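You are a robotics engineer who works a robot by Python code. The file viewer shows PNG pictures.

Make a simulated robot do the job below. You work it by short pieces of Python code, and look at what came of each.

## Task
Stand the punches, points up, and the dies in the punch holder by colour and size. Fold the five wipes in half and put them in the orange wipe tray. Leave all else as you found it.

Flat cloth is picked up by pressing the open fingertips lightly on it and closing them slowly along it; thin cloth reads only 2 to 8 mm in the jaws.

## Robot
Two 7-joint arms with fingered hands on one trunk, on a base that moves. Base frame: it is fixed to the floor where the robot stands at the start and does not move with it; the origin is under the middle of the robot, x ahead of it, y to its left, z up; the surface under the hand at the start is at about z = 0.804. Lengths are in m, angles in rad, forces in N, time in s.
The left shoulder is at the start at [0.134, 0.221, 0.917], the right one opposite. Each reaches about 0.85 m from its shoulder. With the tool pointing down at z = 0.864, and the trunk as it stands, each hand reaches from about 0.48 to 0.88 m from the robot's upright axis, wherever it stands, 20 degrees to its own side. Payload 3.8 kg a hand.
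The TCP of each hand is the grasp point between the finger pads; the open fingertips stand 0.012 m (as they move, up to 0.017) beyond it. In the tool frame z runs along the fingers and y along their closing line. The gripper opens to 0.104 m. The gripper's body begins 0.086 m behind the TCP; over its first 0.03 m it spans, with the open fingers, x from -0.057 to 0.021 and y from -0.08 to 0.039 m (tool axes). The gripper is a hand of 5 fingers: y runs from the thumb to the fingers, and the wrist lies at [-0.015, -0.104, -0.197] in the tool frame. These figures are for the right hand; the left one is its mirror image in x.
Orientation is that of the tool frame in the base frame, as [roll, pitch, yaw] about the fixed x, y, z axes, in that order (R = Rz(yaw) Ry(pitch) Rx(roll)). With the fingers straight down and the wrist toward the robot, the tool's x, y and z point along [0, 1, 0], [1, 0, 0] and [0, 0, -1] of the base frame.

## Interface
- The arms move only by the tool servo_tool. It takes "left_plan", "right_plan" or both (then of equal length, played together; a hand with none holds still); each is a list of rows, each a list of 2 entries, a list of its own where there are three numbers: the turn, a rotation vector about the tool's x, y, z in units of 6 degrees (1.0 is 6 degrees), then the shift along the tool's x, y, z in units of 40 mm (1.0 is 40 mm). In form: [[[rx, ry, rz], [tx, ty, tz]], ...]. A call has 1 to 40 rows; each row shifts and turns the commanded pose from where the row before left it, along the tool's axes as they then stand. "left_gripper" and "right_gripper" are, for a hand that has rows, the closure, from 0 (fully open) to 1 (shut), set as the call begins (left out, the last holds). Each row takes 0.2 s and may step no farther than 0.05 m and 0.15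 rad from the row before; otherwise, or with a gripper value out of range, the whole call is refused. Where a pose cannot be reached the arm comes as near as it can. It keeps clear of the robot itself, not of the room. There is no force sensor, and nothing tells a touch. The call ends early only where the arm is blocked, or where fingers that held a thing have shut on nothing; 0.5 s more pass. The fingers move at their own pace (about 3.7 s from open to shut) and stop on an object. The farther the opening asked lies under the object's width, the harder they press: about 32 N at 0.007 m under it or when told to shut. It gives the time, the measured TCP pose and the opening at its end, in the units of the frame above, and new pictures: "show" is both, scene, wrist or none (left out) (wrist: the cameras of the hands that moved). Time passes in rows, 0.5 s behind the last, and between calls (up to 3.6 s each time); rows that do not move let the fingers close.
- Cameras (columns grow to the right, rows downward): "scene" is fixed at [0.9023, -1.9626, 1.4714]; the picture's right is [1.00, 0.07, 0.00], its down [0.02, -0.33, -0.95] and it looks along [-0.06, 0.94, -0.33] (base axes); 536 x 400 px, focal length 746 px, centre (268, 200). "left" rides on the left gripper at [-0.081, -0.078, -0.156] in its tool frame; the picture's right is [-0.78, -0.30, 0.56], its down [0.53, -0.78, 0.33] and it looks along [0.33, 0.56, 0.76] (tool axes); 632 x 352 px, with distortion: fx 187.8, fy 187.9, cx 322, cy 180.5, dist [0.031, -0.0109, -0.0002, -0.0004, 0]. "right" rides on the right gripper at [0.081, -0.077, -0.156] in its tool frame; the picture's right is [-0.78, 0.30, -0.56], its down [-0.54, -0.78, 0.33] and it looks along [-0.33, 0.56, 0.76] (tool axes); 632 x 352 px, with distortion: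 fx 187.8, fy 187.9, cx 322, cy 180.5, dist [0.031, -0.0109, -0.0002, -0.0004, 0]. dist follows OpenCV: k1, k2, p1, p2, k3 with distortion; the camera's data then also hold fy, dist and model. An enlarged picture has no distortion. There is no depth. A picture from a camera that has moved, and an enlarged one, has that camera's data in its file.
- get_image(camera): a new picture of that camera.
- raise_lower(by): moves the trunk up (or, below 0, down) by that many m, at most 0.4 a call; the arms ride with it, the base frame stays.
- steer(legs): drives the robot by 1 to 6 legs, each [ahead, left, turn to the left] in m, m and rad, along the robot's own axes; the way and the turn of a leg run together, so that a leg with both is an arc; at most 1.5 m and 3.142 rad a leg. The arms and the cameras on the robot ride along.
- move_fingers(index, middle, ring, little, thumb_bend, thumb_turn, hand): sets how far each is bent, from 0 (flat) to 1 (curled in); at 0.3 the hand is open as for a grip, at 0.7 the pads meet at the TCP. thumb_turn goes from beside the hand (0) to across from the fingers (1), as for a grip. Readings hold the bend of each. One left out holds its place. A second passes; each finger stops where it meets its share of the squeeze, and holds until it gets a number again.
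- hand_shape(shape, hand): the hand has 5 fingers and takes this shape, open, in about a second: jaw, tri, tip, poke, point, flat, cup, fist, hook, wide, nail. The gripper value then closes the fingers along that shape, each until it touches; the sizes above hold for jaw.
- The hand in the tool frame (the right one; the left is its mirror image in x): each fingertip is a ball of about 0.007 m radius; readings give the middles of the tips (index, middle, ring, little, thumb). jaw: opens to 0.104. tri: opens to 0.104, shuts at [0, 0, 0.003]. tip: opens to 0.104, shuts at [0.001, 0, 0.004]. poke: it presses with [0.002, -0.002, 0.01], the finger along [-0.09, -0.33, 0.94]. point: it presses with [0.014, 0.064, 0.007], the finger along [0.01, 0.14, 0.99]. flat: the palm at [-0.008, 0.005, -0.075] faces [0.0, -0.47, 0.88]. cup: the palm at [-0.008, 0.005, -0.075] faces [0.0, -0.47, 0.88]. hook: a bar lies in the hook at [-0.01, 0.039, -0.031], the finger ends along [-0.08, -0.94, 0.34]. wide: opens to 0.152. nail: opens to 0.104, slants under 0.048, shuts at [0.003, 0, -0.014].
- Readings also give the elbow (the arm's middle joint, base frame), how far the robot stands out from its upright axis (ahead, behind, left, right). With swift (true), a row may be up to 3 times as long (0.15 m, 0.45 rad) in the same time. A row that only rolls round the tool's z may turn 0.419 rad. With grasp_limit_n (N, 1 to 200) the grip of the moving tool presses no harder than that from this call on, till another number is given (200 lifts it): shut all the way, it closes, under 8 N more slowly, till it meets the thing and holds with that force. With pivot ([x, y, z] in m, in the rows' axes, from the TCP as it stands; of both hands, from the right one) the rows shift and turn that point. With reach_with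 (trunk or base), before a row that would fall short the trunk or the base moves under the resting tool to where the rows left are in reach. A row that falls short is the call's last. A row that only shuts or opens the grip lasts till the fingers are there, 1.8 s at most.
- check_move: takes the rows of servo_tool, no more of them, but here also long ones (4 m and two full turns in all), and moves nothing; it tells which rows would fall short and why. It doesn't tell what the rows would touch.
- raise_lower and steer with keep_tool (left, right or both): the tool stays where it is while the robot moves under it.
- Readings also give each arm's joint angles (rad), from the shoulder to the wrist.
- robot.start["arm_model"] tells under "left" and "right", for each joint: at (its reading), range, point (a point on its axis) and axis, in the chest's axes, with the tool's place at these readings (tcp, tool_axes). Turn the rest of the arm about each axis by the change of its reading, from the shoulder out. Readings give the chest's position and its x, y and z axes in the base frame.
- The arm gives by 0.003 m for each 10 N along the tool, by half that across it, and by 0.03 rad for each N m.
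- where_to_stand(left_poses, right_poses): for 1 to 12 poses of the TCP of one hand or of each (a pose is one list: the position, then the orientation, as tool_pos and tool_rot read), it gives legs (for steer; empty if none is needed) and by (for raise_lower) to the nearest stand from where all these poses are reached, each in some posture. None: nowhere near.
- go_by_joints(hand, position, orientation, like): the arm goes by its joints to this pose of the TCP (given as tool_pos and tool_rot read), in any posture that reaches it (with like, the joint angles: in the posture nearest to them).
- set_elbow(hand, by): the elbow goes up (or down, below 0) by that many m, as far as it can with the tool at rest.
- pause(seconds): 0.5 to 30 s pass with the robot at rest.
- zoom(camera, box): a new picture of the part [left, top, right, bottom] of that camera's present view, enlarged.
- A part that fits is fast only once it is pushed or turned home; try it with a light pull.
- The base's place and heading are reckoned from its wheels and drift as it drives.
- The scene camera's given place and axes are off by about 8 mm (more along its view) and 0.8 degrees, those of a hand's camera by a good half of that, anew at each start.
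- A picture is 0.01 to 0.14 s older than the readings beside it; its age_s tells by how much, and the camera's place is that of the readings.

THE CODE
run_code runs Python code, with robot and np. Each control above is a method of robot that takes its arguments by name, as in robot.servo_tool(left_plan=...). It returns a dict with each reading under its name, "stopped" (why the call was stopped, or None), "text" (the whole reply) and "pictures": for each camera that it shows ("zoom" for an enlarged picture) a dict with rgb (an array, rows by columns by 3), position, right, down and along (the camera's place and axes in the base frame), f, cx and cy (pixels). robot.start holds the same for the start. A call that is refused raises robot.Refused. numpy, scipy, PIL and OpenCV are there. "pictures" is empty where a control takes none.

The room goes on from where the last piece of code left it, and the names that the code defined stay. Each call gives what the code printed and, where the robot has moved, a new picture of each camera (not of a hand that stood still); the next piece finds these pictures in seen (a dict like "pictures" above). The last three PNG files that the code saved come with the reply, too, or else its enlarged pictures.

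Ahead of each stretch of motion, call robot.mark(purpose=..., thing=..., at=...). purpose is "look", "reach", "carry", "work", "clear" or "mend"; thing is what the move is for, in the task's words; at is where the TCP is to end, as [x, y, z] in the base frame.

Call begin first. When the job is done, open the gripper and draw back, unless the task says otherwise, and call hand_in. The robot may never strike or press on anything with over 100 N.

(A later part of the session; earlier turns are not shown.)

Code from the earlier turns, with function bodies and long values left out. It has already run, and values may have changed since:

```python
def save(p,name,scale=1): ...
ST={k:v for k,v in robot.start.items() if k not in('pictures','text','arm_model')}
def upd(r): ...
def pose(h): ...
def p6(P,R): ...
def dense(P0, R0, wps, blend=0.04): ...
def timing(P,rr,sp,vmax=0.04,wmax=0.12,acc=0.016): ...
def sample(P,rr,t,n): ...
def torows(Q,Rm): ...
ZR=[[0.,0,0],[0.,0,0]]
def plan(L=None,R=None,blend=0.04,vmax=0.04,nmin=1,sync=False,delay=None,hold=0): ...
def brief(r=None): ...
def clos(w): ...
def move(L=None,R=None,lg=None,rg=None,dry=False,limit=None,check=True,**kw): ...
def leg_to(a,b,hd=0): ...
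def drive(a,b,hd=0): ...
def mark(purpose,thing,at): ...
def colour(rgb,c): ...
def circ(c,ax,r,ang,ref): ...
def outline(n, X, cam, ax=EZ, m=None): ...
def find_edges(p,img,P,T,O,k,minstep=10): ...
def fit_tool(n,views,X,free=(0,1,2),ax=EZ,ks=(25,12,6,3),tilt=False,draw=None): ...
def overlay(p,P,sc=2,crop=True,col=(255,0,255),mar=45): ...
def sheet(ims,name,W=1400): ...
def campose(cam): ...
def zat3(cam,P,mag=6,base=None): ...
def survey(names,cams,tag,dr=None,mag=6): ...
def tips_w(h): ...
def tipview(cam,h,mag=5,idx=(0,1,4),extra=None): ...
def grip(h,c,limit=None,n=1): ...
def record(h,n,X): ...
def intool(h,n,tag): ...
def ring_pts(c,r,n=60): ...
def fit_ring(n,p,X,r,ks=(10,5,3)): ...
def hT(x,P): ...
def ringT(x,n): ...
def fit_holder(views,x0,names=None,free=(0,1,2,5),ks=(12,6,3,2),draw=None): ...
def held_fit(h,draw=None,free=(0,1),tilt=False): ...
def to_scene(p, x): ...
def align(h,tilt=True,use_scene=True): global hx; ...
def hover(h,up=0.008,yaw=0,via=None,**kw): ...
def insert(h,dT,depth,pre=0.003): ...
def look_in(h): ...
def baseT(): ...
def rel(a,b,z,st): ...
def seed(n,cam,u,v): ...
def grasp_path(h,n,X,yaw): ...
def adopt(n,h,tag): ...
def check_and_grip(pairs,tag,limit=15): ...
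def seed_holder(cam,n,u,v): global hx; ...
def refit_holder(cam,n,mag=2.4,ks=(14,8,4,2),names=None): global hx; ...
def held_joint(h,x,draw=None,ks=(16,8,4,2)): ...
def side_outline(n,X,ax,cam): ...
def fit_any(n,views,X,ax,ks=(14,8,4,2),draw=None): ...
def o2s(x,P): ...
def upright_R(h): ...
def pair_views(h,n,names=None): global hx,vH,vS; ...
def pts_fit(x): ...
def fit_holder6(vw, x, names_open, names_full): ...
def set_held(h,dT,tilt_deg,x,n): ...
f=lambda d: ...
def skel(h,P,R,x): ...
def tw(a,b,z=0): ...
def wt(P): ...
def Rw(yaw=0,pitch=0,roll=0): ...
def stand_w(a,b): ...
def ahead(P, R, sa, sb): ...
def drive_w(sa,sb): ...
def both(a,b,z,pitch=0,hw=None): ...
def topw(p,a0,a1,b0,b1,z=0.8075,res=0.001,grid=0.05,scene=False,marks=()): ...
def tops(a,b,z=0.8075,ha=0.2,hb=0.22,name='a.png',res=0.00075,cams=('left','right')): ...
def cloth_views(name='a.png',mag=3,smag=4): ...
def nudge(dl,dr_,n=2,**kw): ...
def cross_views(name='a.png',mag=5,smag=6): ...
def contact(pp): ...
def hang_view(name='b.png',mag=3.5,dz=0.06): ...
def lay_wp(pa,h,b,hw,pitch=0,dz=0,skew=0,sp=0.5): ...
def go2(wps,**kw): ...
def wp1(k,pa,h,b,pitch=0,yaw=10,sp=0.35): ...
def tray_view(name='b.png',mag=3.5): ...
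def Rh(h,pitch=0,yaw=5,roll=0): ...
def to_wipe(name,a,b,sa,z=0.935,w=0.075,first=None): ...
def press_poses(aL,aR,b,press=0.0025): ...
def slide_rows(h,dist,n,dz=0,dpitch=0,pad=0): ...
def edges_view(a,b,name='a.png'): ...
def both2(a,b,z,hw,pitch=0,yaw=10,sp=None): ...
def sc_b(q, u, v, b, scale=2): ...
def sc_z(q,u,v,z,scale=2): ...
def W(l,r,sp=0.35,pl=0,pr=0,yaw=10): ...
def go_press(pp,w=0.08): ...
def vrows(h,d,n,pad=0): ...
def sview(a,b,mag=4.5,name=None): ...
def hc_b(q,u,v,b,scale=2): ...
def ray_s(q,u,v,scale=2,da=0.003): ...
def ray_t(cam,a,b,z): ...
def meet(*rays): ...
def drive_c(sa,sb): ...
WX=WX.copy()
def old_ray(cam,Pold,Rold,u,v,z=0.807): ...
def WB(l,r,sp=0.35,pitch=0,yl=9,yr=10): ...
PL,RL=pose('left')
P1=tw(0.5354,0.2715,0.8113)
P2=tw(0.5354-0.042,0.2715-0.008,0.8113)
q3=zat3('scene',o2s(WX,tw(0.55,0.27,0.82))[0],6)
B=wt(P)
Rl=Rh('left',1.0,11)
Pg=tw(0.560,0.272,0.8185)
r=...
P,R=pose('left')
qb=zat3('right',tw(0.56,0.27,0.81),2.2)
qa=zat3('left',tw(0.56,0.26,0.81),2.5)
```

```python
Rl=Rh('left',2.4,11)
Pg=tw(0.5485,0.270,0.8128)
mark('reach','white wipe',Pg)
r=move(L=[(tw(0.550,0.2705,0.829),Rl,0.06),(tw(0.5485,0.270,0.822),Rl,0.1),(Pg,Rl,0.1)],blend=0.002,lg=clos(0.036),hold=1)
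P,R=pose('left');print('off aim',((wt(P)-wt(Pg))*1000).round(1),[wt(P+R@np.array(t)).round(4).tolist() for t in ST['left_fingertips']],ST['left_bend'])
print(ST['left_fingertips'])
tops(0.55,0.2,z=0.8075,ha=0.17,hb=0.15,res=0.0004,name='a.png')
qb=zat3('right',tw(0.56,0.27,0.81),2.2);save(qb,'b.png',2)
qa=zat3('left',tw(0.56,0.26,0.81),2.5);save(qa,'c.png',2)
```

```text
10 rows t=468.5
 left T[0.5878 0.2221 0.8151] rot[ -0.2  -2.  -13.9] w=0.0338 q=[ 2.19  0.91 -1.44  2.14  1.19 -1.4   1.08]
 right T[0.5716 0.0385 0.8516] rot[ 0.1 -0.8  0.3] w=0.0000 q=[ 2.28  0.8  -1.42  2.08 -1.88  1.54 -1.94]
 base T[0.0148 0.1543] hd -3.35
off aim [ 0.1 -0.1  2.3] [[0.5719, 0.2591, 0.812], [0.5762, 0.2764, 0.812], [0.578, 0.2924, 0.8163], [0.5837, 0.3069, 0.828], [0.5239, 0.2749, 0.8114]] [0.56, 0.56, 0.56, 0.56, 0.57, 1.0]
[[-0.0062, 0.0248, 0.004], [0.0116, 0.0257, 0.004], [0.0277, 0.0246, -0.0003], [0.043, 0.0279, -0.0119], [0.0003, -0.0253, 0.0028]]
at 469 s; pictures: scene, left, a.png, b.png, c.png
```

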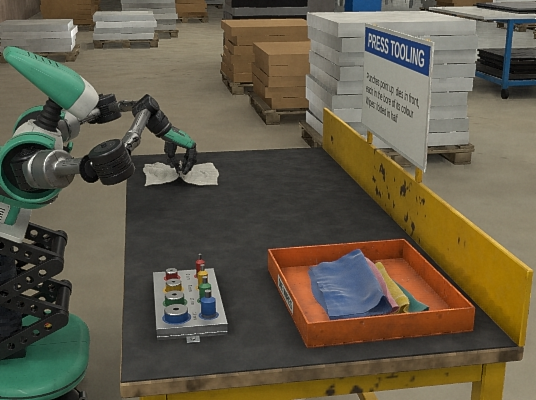

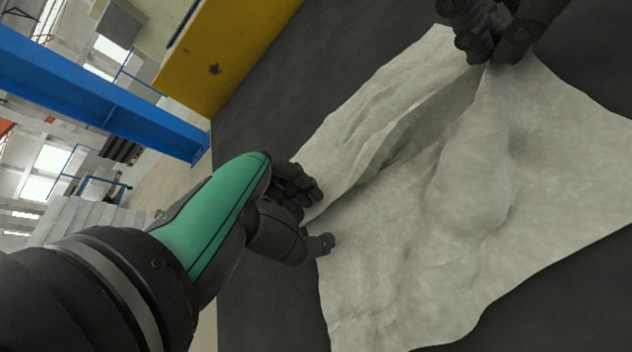

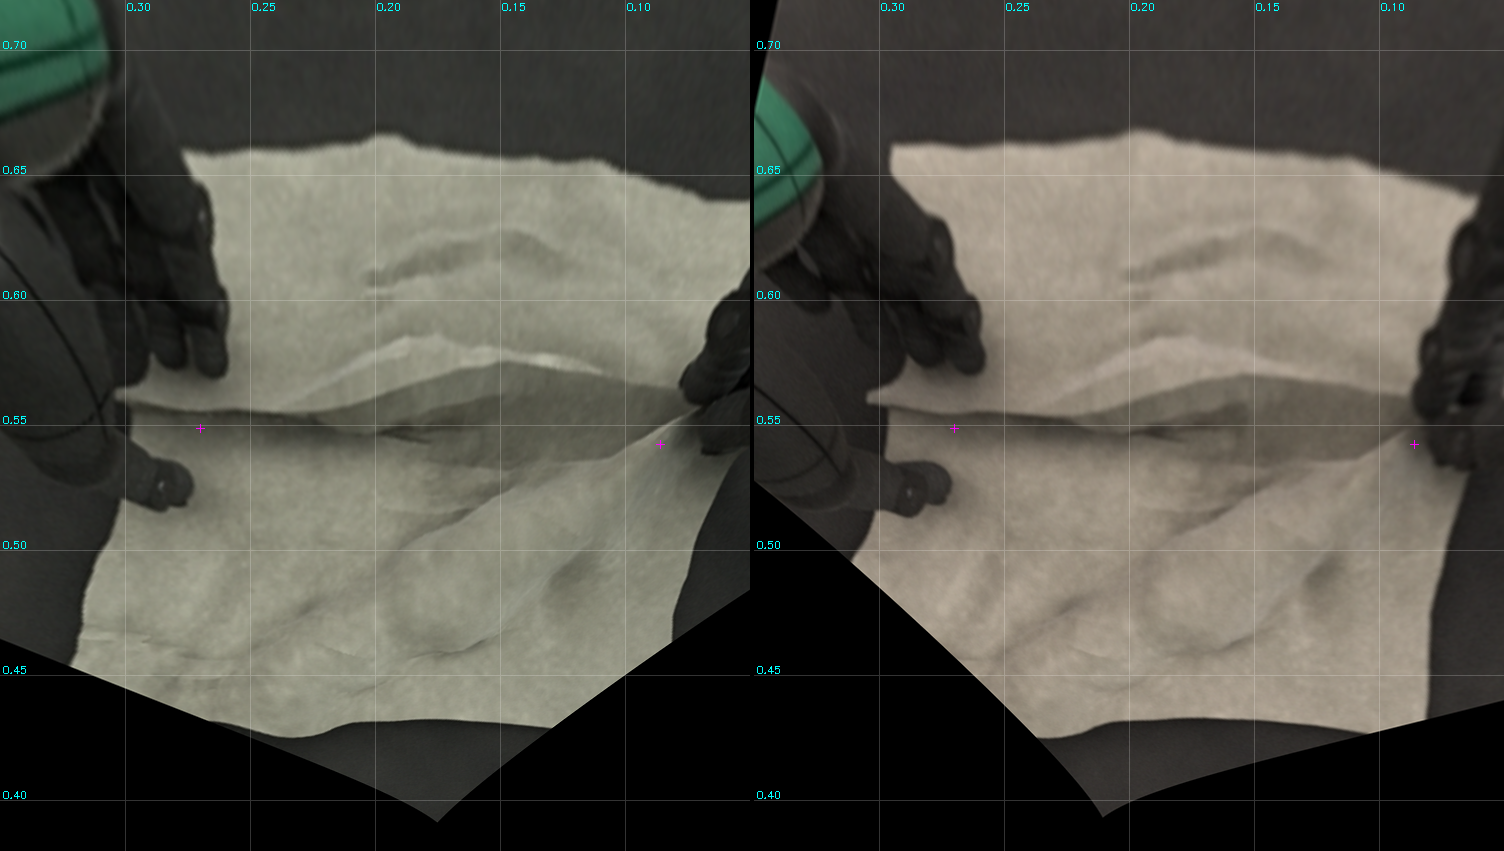

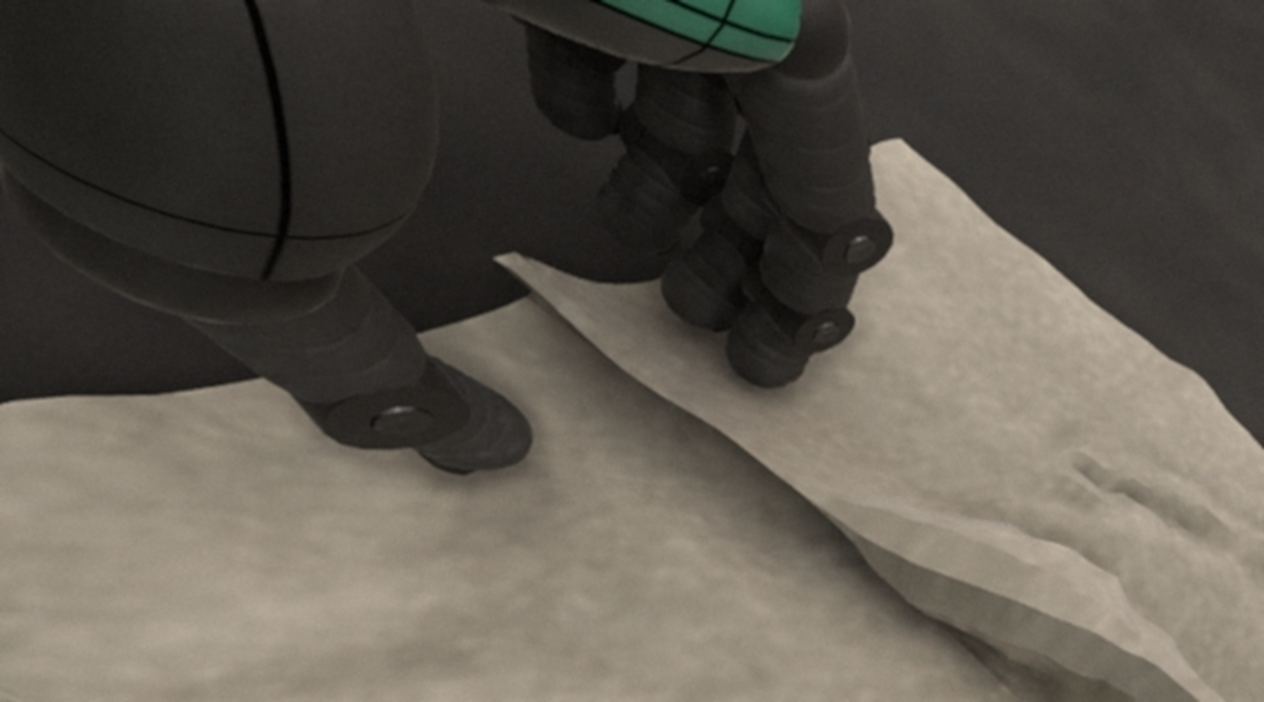

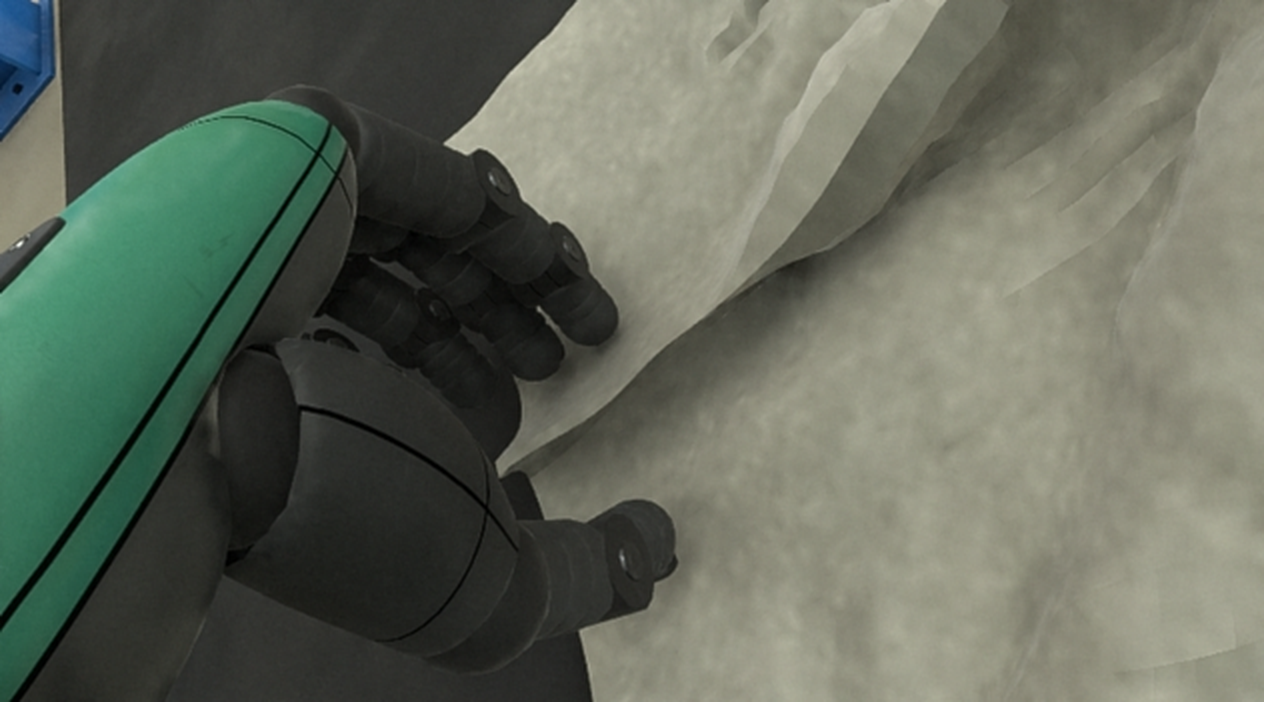

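```python
mark('reach','white wipe',pose('left')[0])
r=upd(robot.servo_tool(left_plan=[ZR]*8,left_gripper=1.0,grasp_limit_n=7));brief(r)
P,R=pose('left');print('off aim',((wt(P)-wt(Pg))*1000).round(1),[wt(P+R@np.array(t)).round(4).tolist() for t in ST['left_fingertips']],ST['left_bend'])
print(ST['left_fingertips'])
tops(0.55,0.2,z=0.8075,ha=0.17,hb=0.15,res=0.0004,name='a.png')
qb=zat3('right',tw(0.56,0.27,0.81),2.2);save(qb,'b.png',2)
qa=zat3('left',tw(0.56,0.26,0.81),2.5);save(qa,'c.png',2)
```

```text
t=471.7
 left T[0.5882 0.222  0.8146] rot[ -0.3  -2.5 -14. ] w=0.0014 q=[ 2.19  0.91 -1.44  2.15  1.18 -1.4   1.09]
 right T[0.5721 0.0385 0.8513] rot[ 0.1 -0.7  0.4] w=0.0000 q=[ 2.28  0.8  -1.42  2.08 -1.88  1.54 -1.94]
 base T[0.0148 0.1543] hd -3.35
off aim [ 0.5 -0.2  1.8] [[0.5461, 0.2649, 0.812], [0.5527, 0.2802, 0.8114], [0.5543, 0.2967, 0.8135], [0.5572, 0.3109, 0.8284], [0.5373, 0.2726, 0.812]] [0.72, 0.72, 0.72, 0.72, 0.64, 1.0]
[[-0.0053, -0.002, 0.0025], [0.0109, 0.0015, 0.0033], [0.0274, 0.0001, 0.0011], [0.0419, 0.0009, -0.0138], [0.0005, -0.0121, 0.0021]]
at 472 s; pictures: scene, left, a.png, b.png, c.png
```

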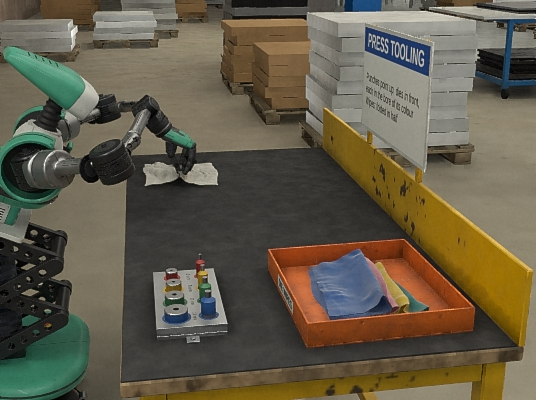

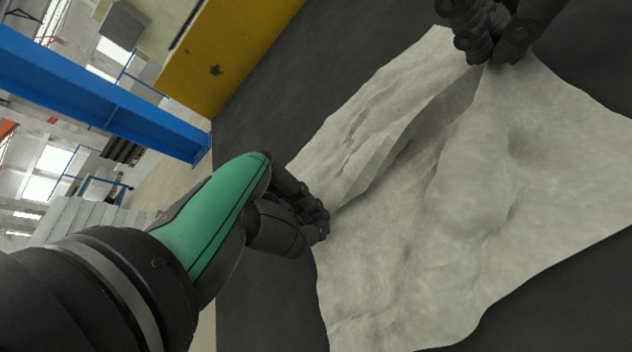

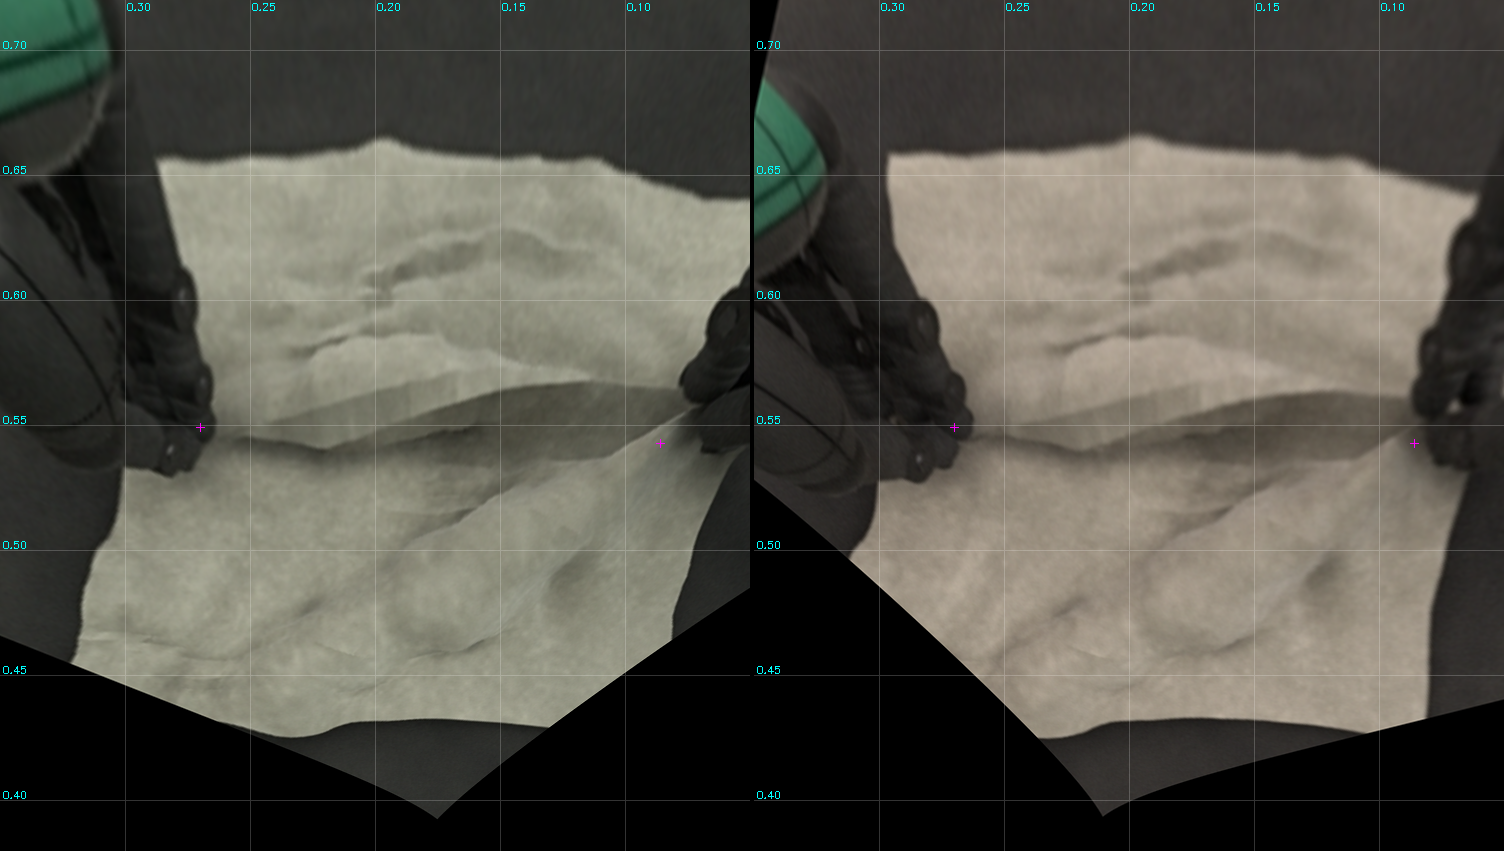

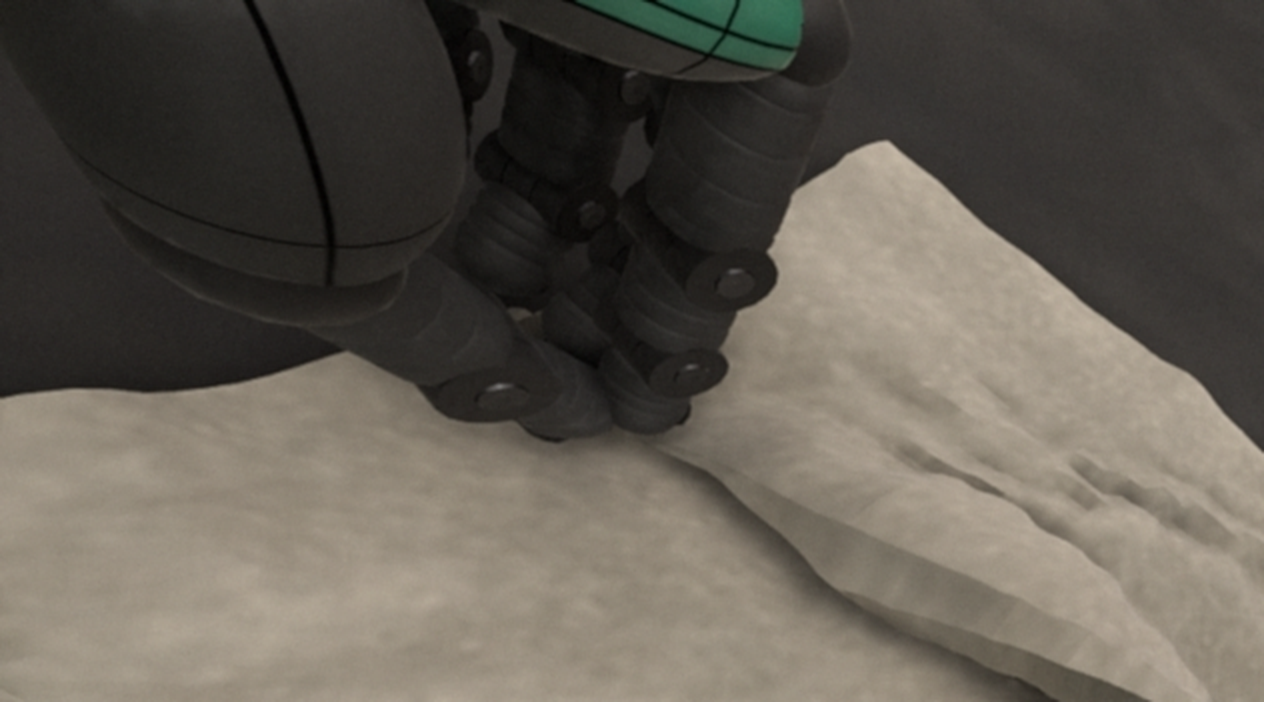

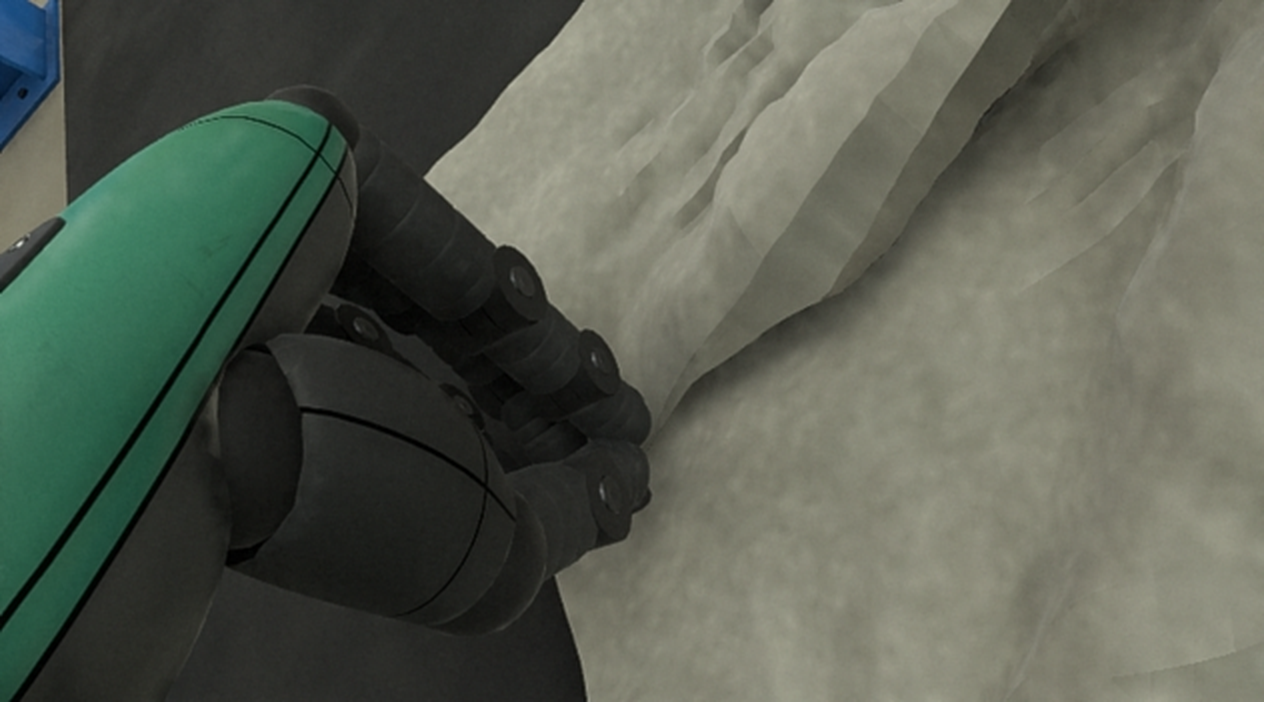

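```python
Pu=tw(0.5485,0.270,0.834)
mark('mend','white wipe',Pu)
r=move(L=[(Pu+[0,0,0.002],Rl,0.12)],hold=1)
P,R=pose('left');print(wt(P),[wt(P+R@np.array(t)).round(4).tolist() for t in ST['left_fingertips']],ST['left_bend'])
print(ST['left_fingertips'])
tops(0.55,0.2,z=0.8075,ha=0.17,hb=0.15,res=0.0004,name='a.png')
qb=zat3('right',tw(0.56,0.27,0.81),2.2);save(qb,'b.png',2)
qa=zat3('left',tw(0.56,0.26,0.81),2.5);save(qa,'c.png',2)
```

```text
6 rows t=473.4
 left T[0.5871 0.2215 0.8345] rot[  0.4  -2.3 -13.9] w=0.0000 q=[ 2.22  0.89 -1.41  2.13  1.23 -1.44  1.06]
 right T[0.5721 0.0385 0.8513] rot[ 0.1 -0.7  0.4] w=0.0000 q=[ 2.28  0.8  -1.42  2.08 -1.88  1.54 -1.94]
 base T[0.0148 0.1543] hd -3.35
[0.548  0.2693 0.8345] [[0.5496, 0.2627, 0.8308], [0.5525, 0.2791, 0.8306], [0.5568, 0.2953, 0.8338], [0.5601, 0.3095, 0.8476], [0.5375, 0.2714, 0.8296]] [0.7, 0.71, 0.71, 0.71, 0.7, 1.0]
[[-0.0062, 0.0027, 0.0037], [0.0105, 0.0024, 0.0041], [0.0272, 0.0037, 0.0011], [0.0419, 0.0048, -0.0125], [0.0001, -0.0109, 0.0045]]
at 473 s; pictures: scene, left, a.png, b.png, c.png
```

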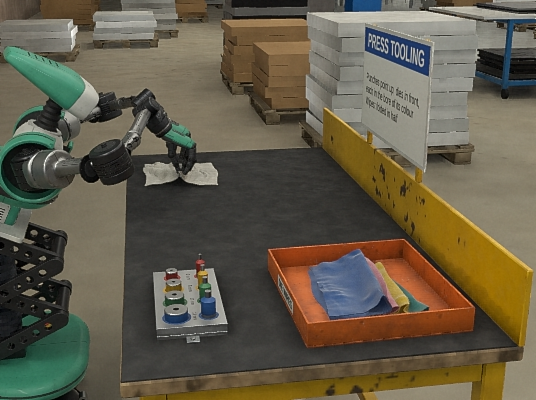

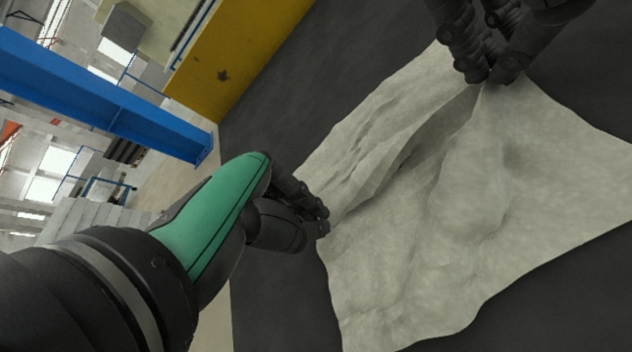

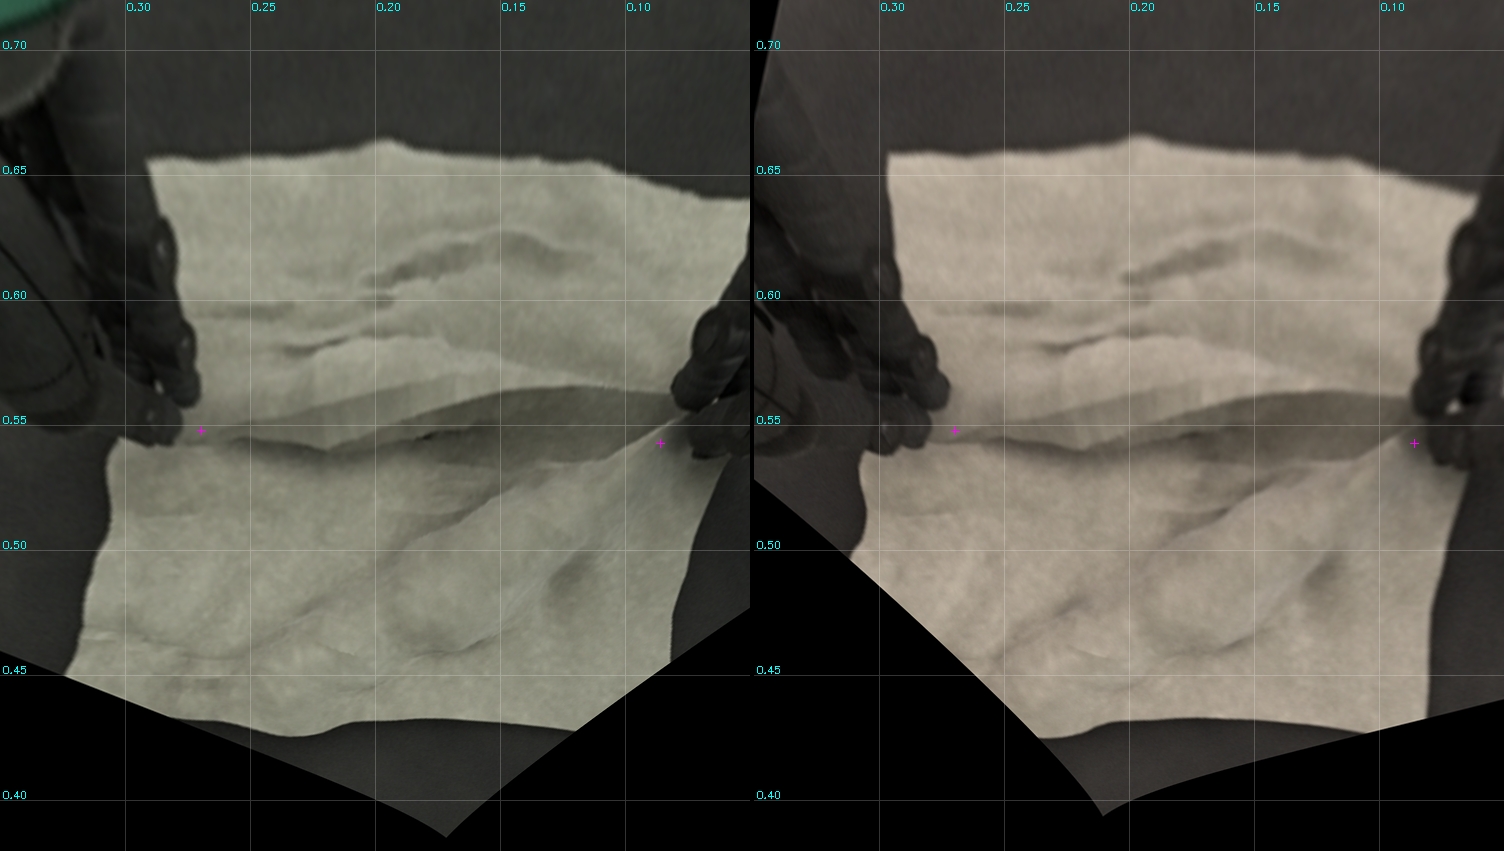

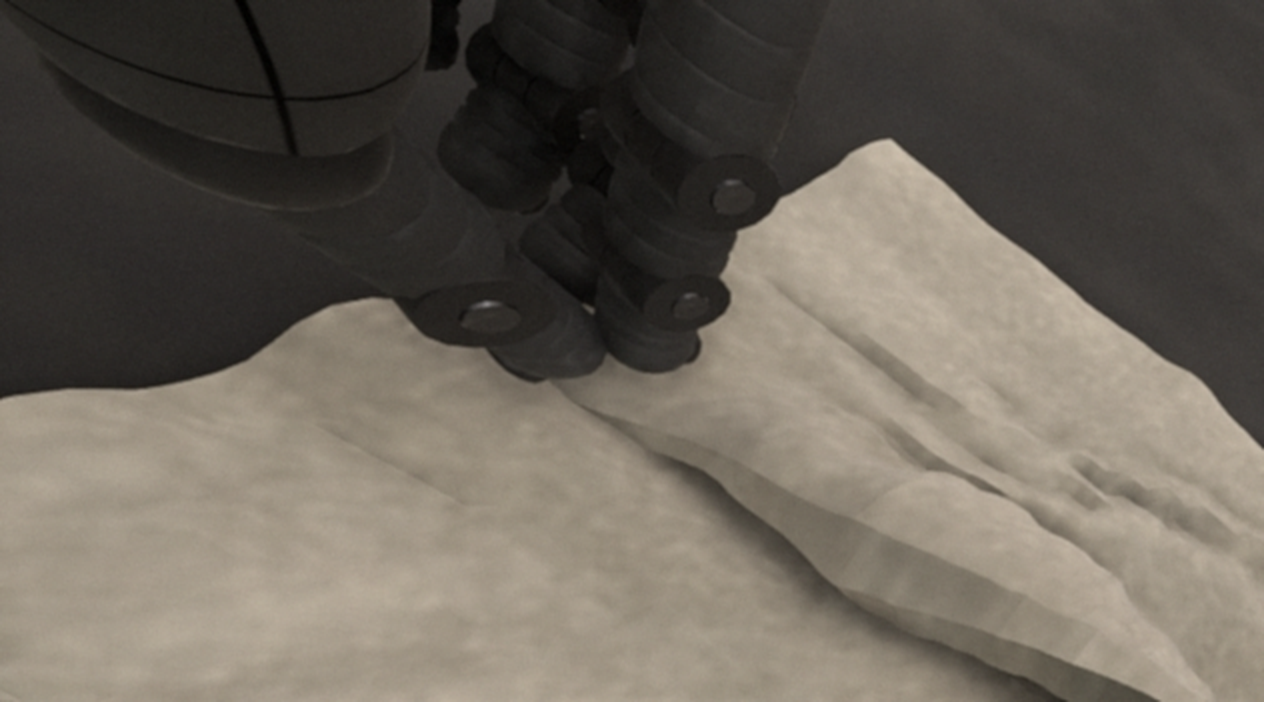

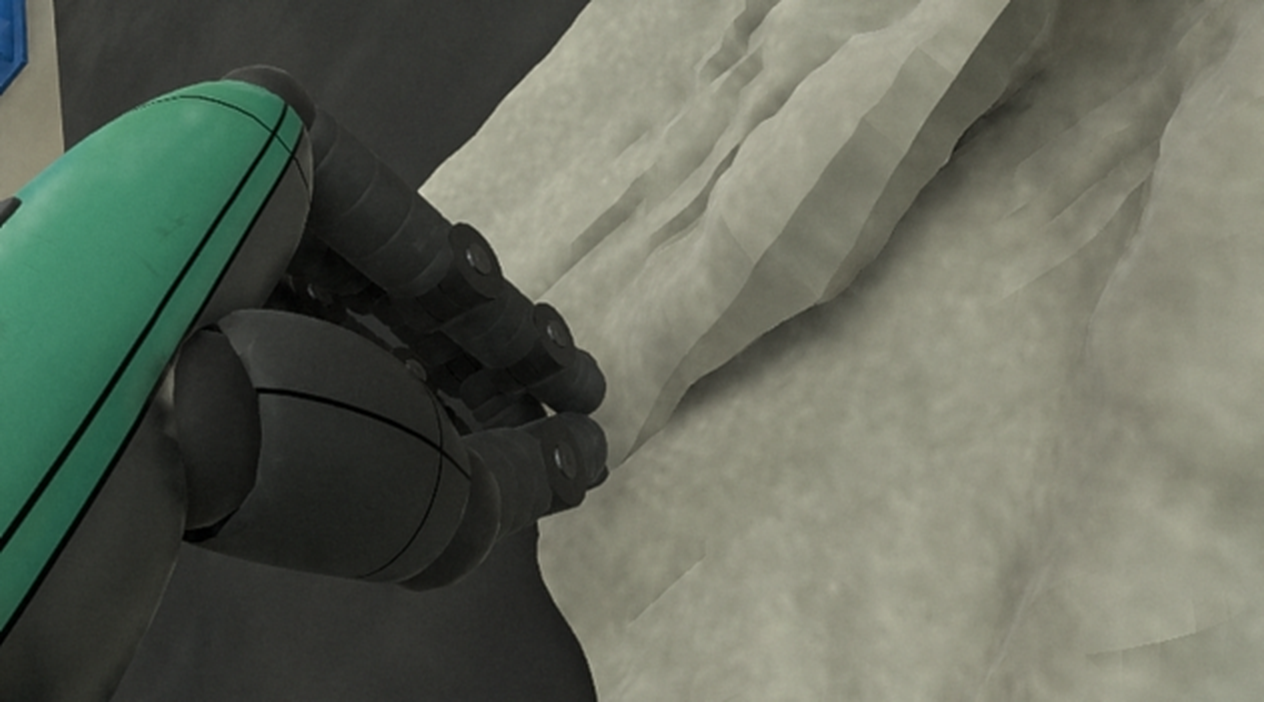

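```python
def tipsw(h='left'):
    P,R=pose(h);return [wt(P+R@np.array(t)).round(4).tolist() for t in ST[h+'_fingertips']]
def look_left(a=0.56):
    tops(0.56,0.2,z=0.8075,ha=0.17,hb=0.15,res=0.0004,name='a.png')
    qb=zat3('right',tw(a,0.27,0.81),2.2);save(qb,'b.png',2)
    qa=zat3('left',tw(a,0.26,0.81),2.2);save(qa,'c.png',2)
Ru=Rh('left',-4,11)
Pa=tw(0.526,0.272,0.8168);Pb=tw(0.569,0.266,0.8168)
mark('mend','white wipe',Pb)
r=upd(robot.move_fingers(index=0.3,middle=0.3,ring=0.3,little=0.3,thumb_bend=0.68,hand='left'));brief(r)
print(tipsw(),ST['left_bend'],ST['left_fingertips'])
r=move(L=[(Pa+[0,0,0.012],Ru,0.15),(Pa,Ru,0.1),(Pb,Ru,0.15)],blend=0.001,dry=True)
```

```text
t=474.8
 left T[0.5871 0.2214 0.8343] rot[  0.4  -2.3 -13.9] w=0.0011 q=[ 2.22  0.89 -1.41  2.13  1.23 -1.44  1.06]
 right T[0.5722 0.0385 0.8512] rot[ 0.1 -0.7  0.4] w=0.0000 q=[ 2.28  0.8  -1.42  2.08 -1.88  1.54 -1.94]
 base T[0.0148 0.1543] hd -3.35
[[0.5511, 0.2634, 0.8293], [0.5628, 0.2766, 0.83], [0.572, 0.2913, 0.8309], [0.5754, 0.3093, 0.8453], [0.5376, 0.2708, 0.8307]] [0.68, 0.63, 0.58, 0.6, 0.67, 1.0] [[-0.0051, 0.004, 0.0051], [0.01, 0.013, 0.0049], [0.0262, 0.0193, 0.0045], [0.0447, 0.0198, -0.0097], [-0.0004, -0.0106, 0.0032]]
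17 rows; every row is in reach
left fingertips at the last pose, as now bent (base frame): [[0.544, 0.349, 0.812], [0.553, 0.364, 0.81], [0.56, 0.38, 0.81], [0.561, 0.399, 0.825], [0.529, 0.354, 0.815]]
at 475 s; pictures: scene
```

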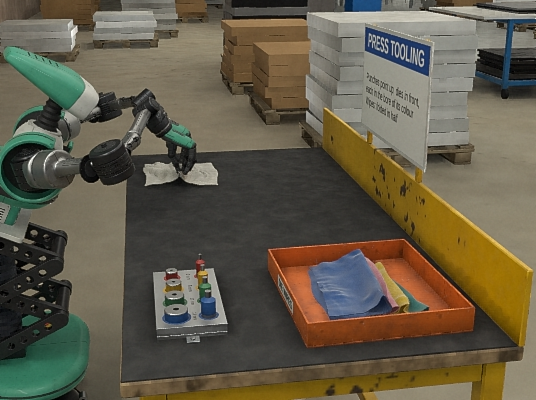

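```python
r=move(L=[(Pa+[0,0,0.016],Ru,0.1)],limit=200,hold=2)
print(tipsw(),ST['left_bend'],ST['left_fingertips'])
```

```text
12 rows t=477.3
 left T[0.566  0.2259 0.833 ] rot[ -0.4   4.  -14.2] w=0.0540 q=[ 2.24  0.9  -1.4   2.12  1.36 -1.48  1.04]
 right T[0.5722 0.0385 0.8512] rot[ 0.1 -0.7  0.4] w=0.0000 q=[ 2.28  0.8  -1.42  2.08 -1.88  1.54 -1.94]
 base T[0.0148 0.1543] hd -3.35
[[0.5822, 0.255, 0.8267], [0.5855, 0.272, 0.8246], [0.5893, 0.2893, 0.8291], [0.5886, 0.3034, 0.8466], [0.5159, 0.2741, 0.8305]] [0.31, 0.3, 0.3, 0.33, 0.68, 1.0] [[-0.0064, 0.0582, 0.0024], [0.011, 0.0583, 0.0042], [0.0286, 0.0584, -0.0006], [0.042, 0.0538, -0.018], [-0.0004, -0.0106, 0.0032]]
at 477 s; pictures: scene, left
```

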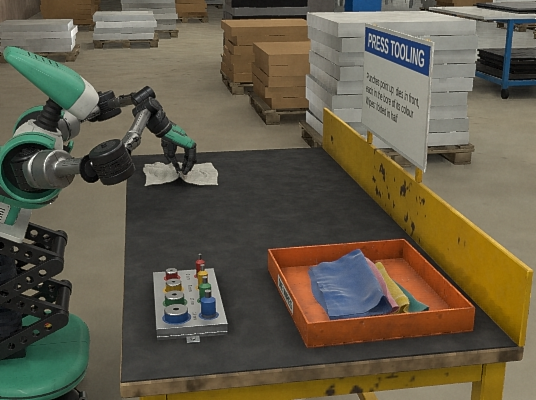

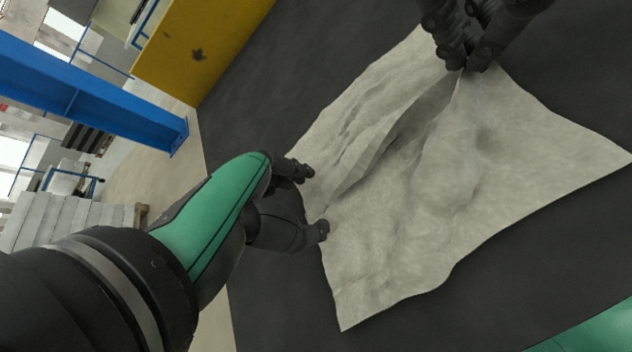

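```python
Pa=tw(0.526,0.272,0.8174);Pb=tw(0.569,0.266,0.8174)
r=move(L=[(Pa,Ru,0.12),(Pb,Ru,0.15)],blend=0.001)
print('off aim',((wt(pose('left')[0])-wt(Pb))*1000).round(1),tipsw(),ST['left_bend'])
look_left(0.58)
```

```text
11 rows t=479.9
 left T[0.6074 0.2178 0.8182] rot[  0.2   3.7 -14.2] w=0.0544 q=[ 2.19  0.82 -1.42  1.98  1.29 -1.44  0.98]
 right T[0.5716 0.0385 0.8515] rot[ 0.1 -0.8  0.4] w=0.0000 q=[ 2.28  0.8  -1.42  2.08 -1.88  1.54 -1.94]
 base T[0.0148 0.1543] hd -3.35
off aim [-0.5  0.7  0.8] [[0.6241, 0.2492, 0.8121], [0.6242, 0.266, 0.8098], [0.6312, 0.2835, 0.8149], [0.6317, 0.2981, 0.8328], [0.5578, 0.2684, 0.8157]] [0.31, 0.32, 0.3, 0.32, 0.68, 1.0]
at 480 s; pictures: scene, left, a.png, b.png, c.png
```

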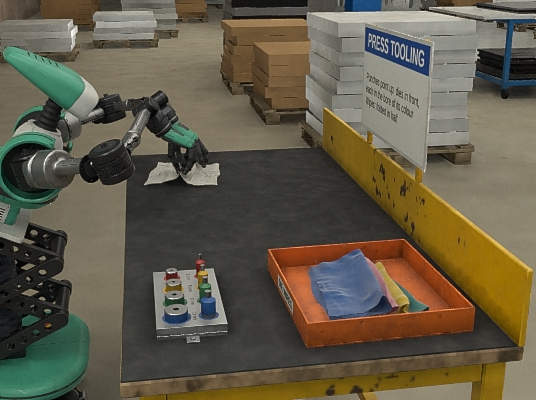

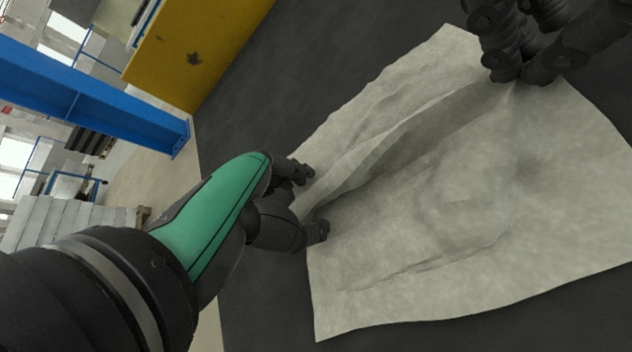

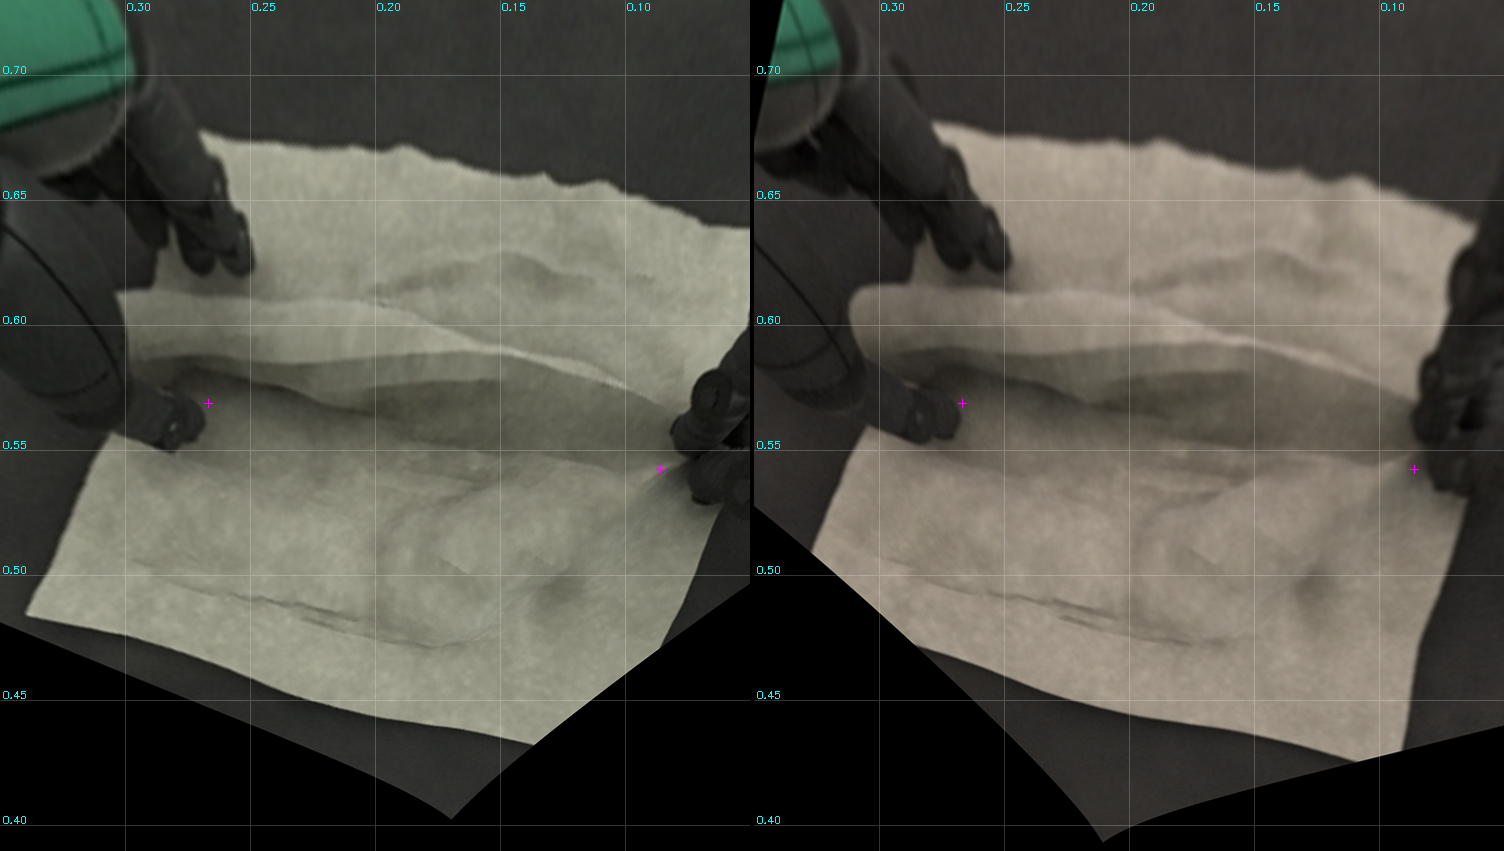

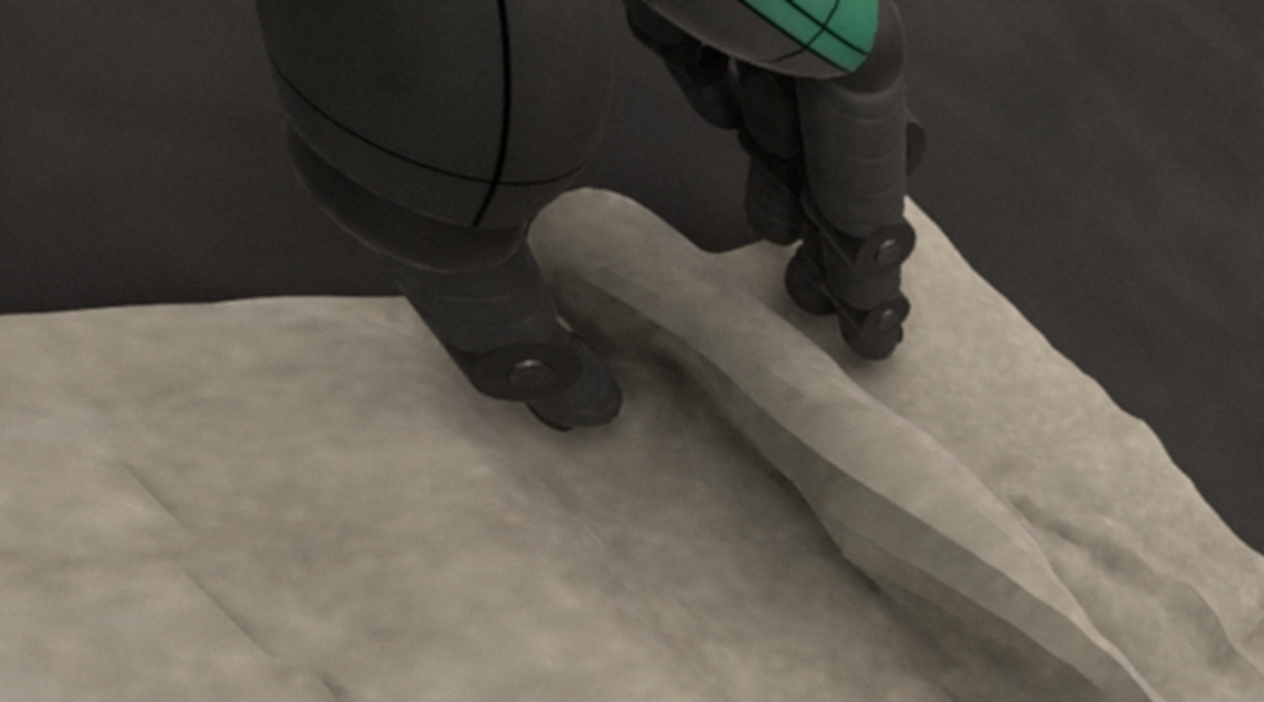

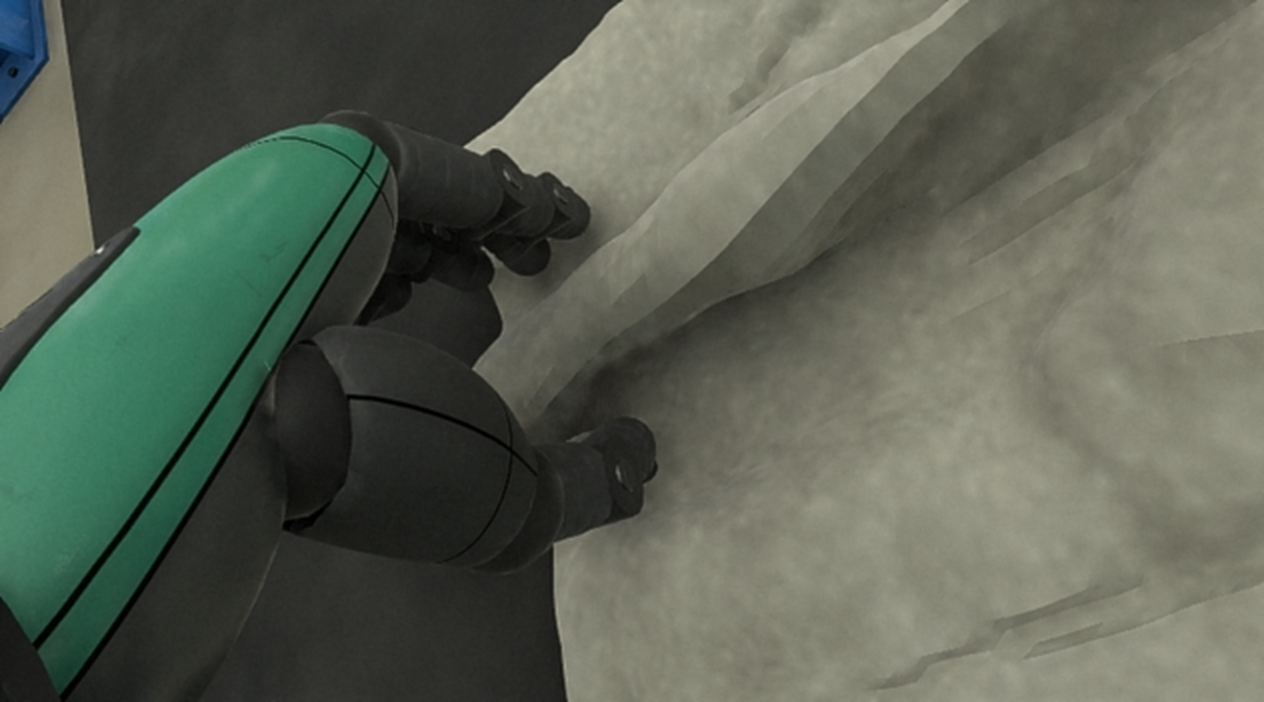

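```python
q3=zat3('scene',o2s(WX,tw(0.575,0.28,0.82))[0],6)
im=q3['rgb'];H,W=im.shape[:2];print(H,W)
from PIL import Image
Image.fromarray(im[int(H*0.3):int(H*0.75),int(W*0.1):int(W*0.95)]).resize((int(W*0.85*3.5),int(H*0.45*3.5)),Image.LANCZOS).save('a.png')
qb=zat3('right',tw(0.59,0.28,0.82),4);save(qb,'b.png',2)
qa=zat3('left',tw(0.59,0.27,0.82),4);save(qa,'c.png',2)
print(wt(qb['position']),wt(qa['position']))
```

```text
400 536
[0.4618 0.1639 0.9982] [0.4838 0.1992 0.9828]
at 480 s; pictures: a.png, b.png, c.png
```

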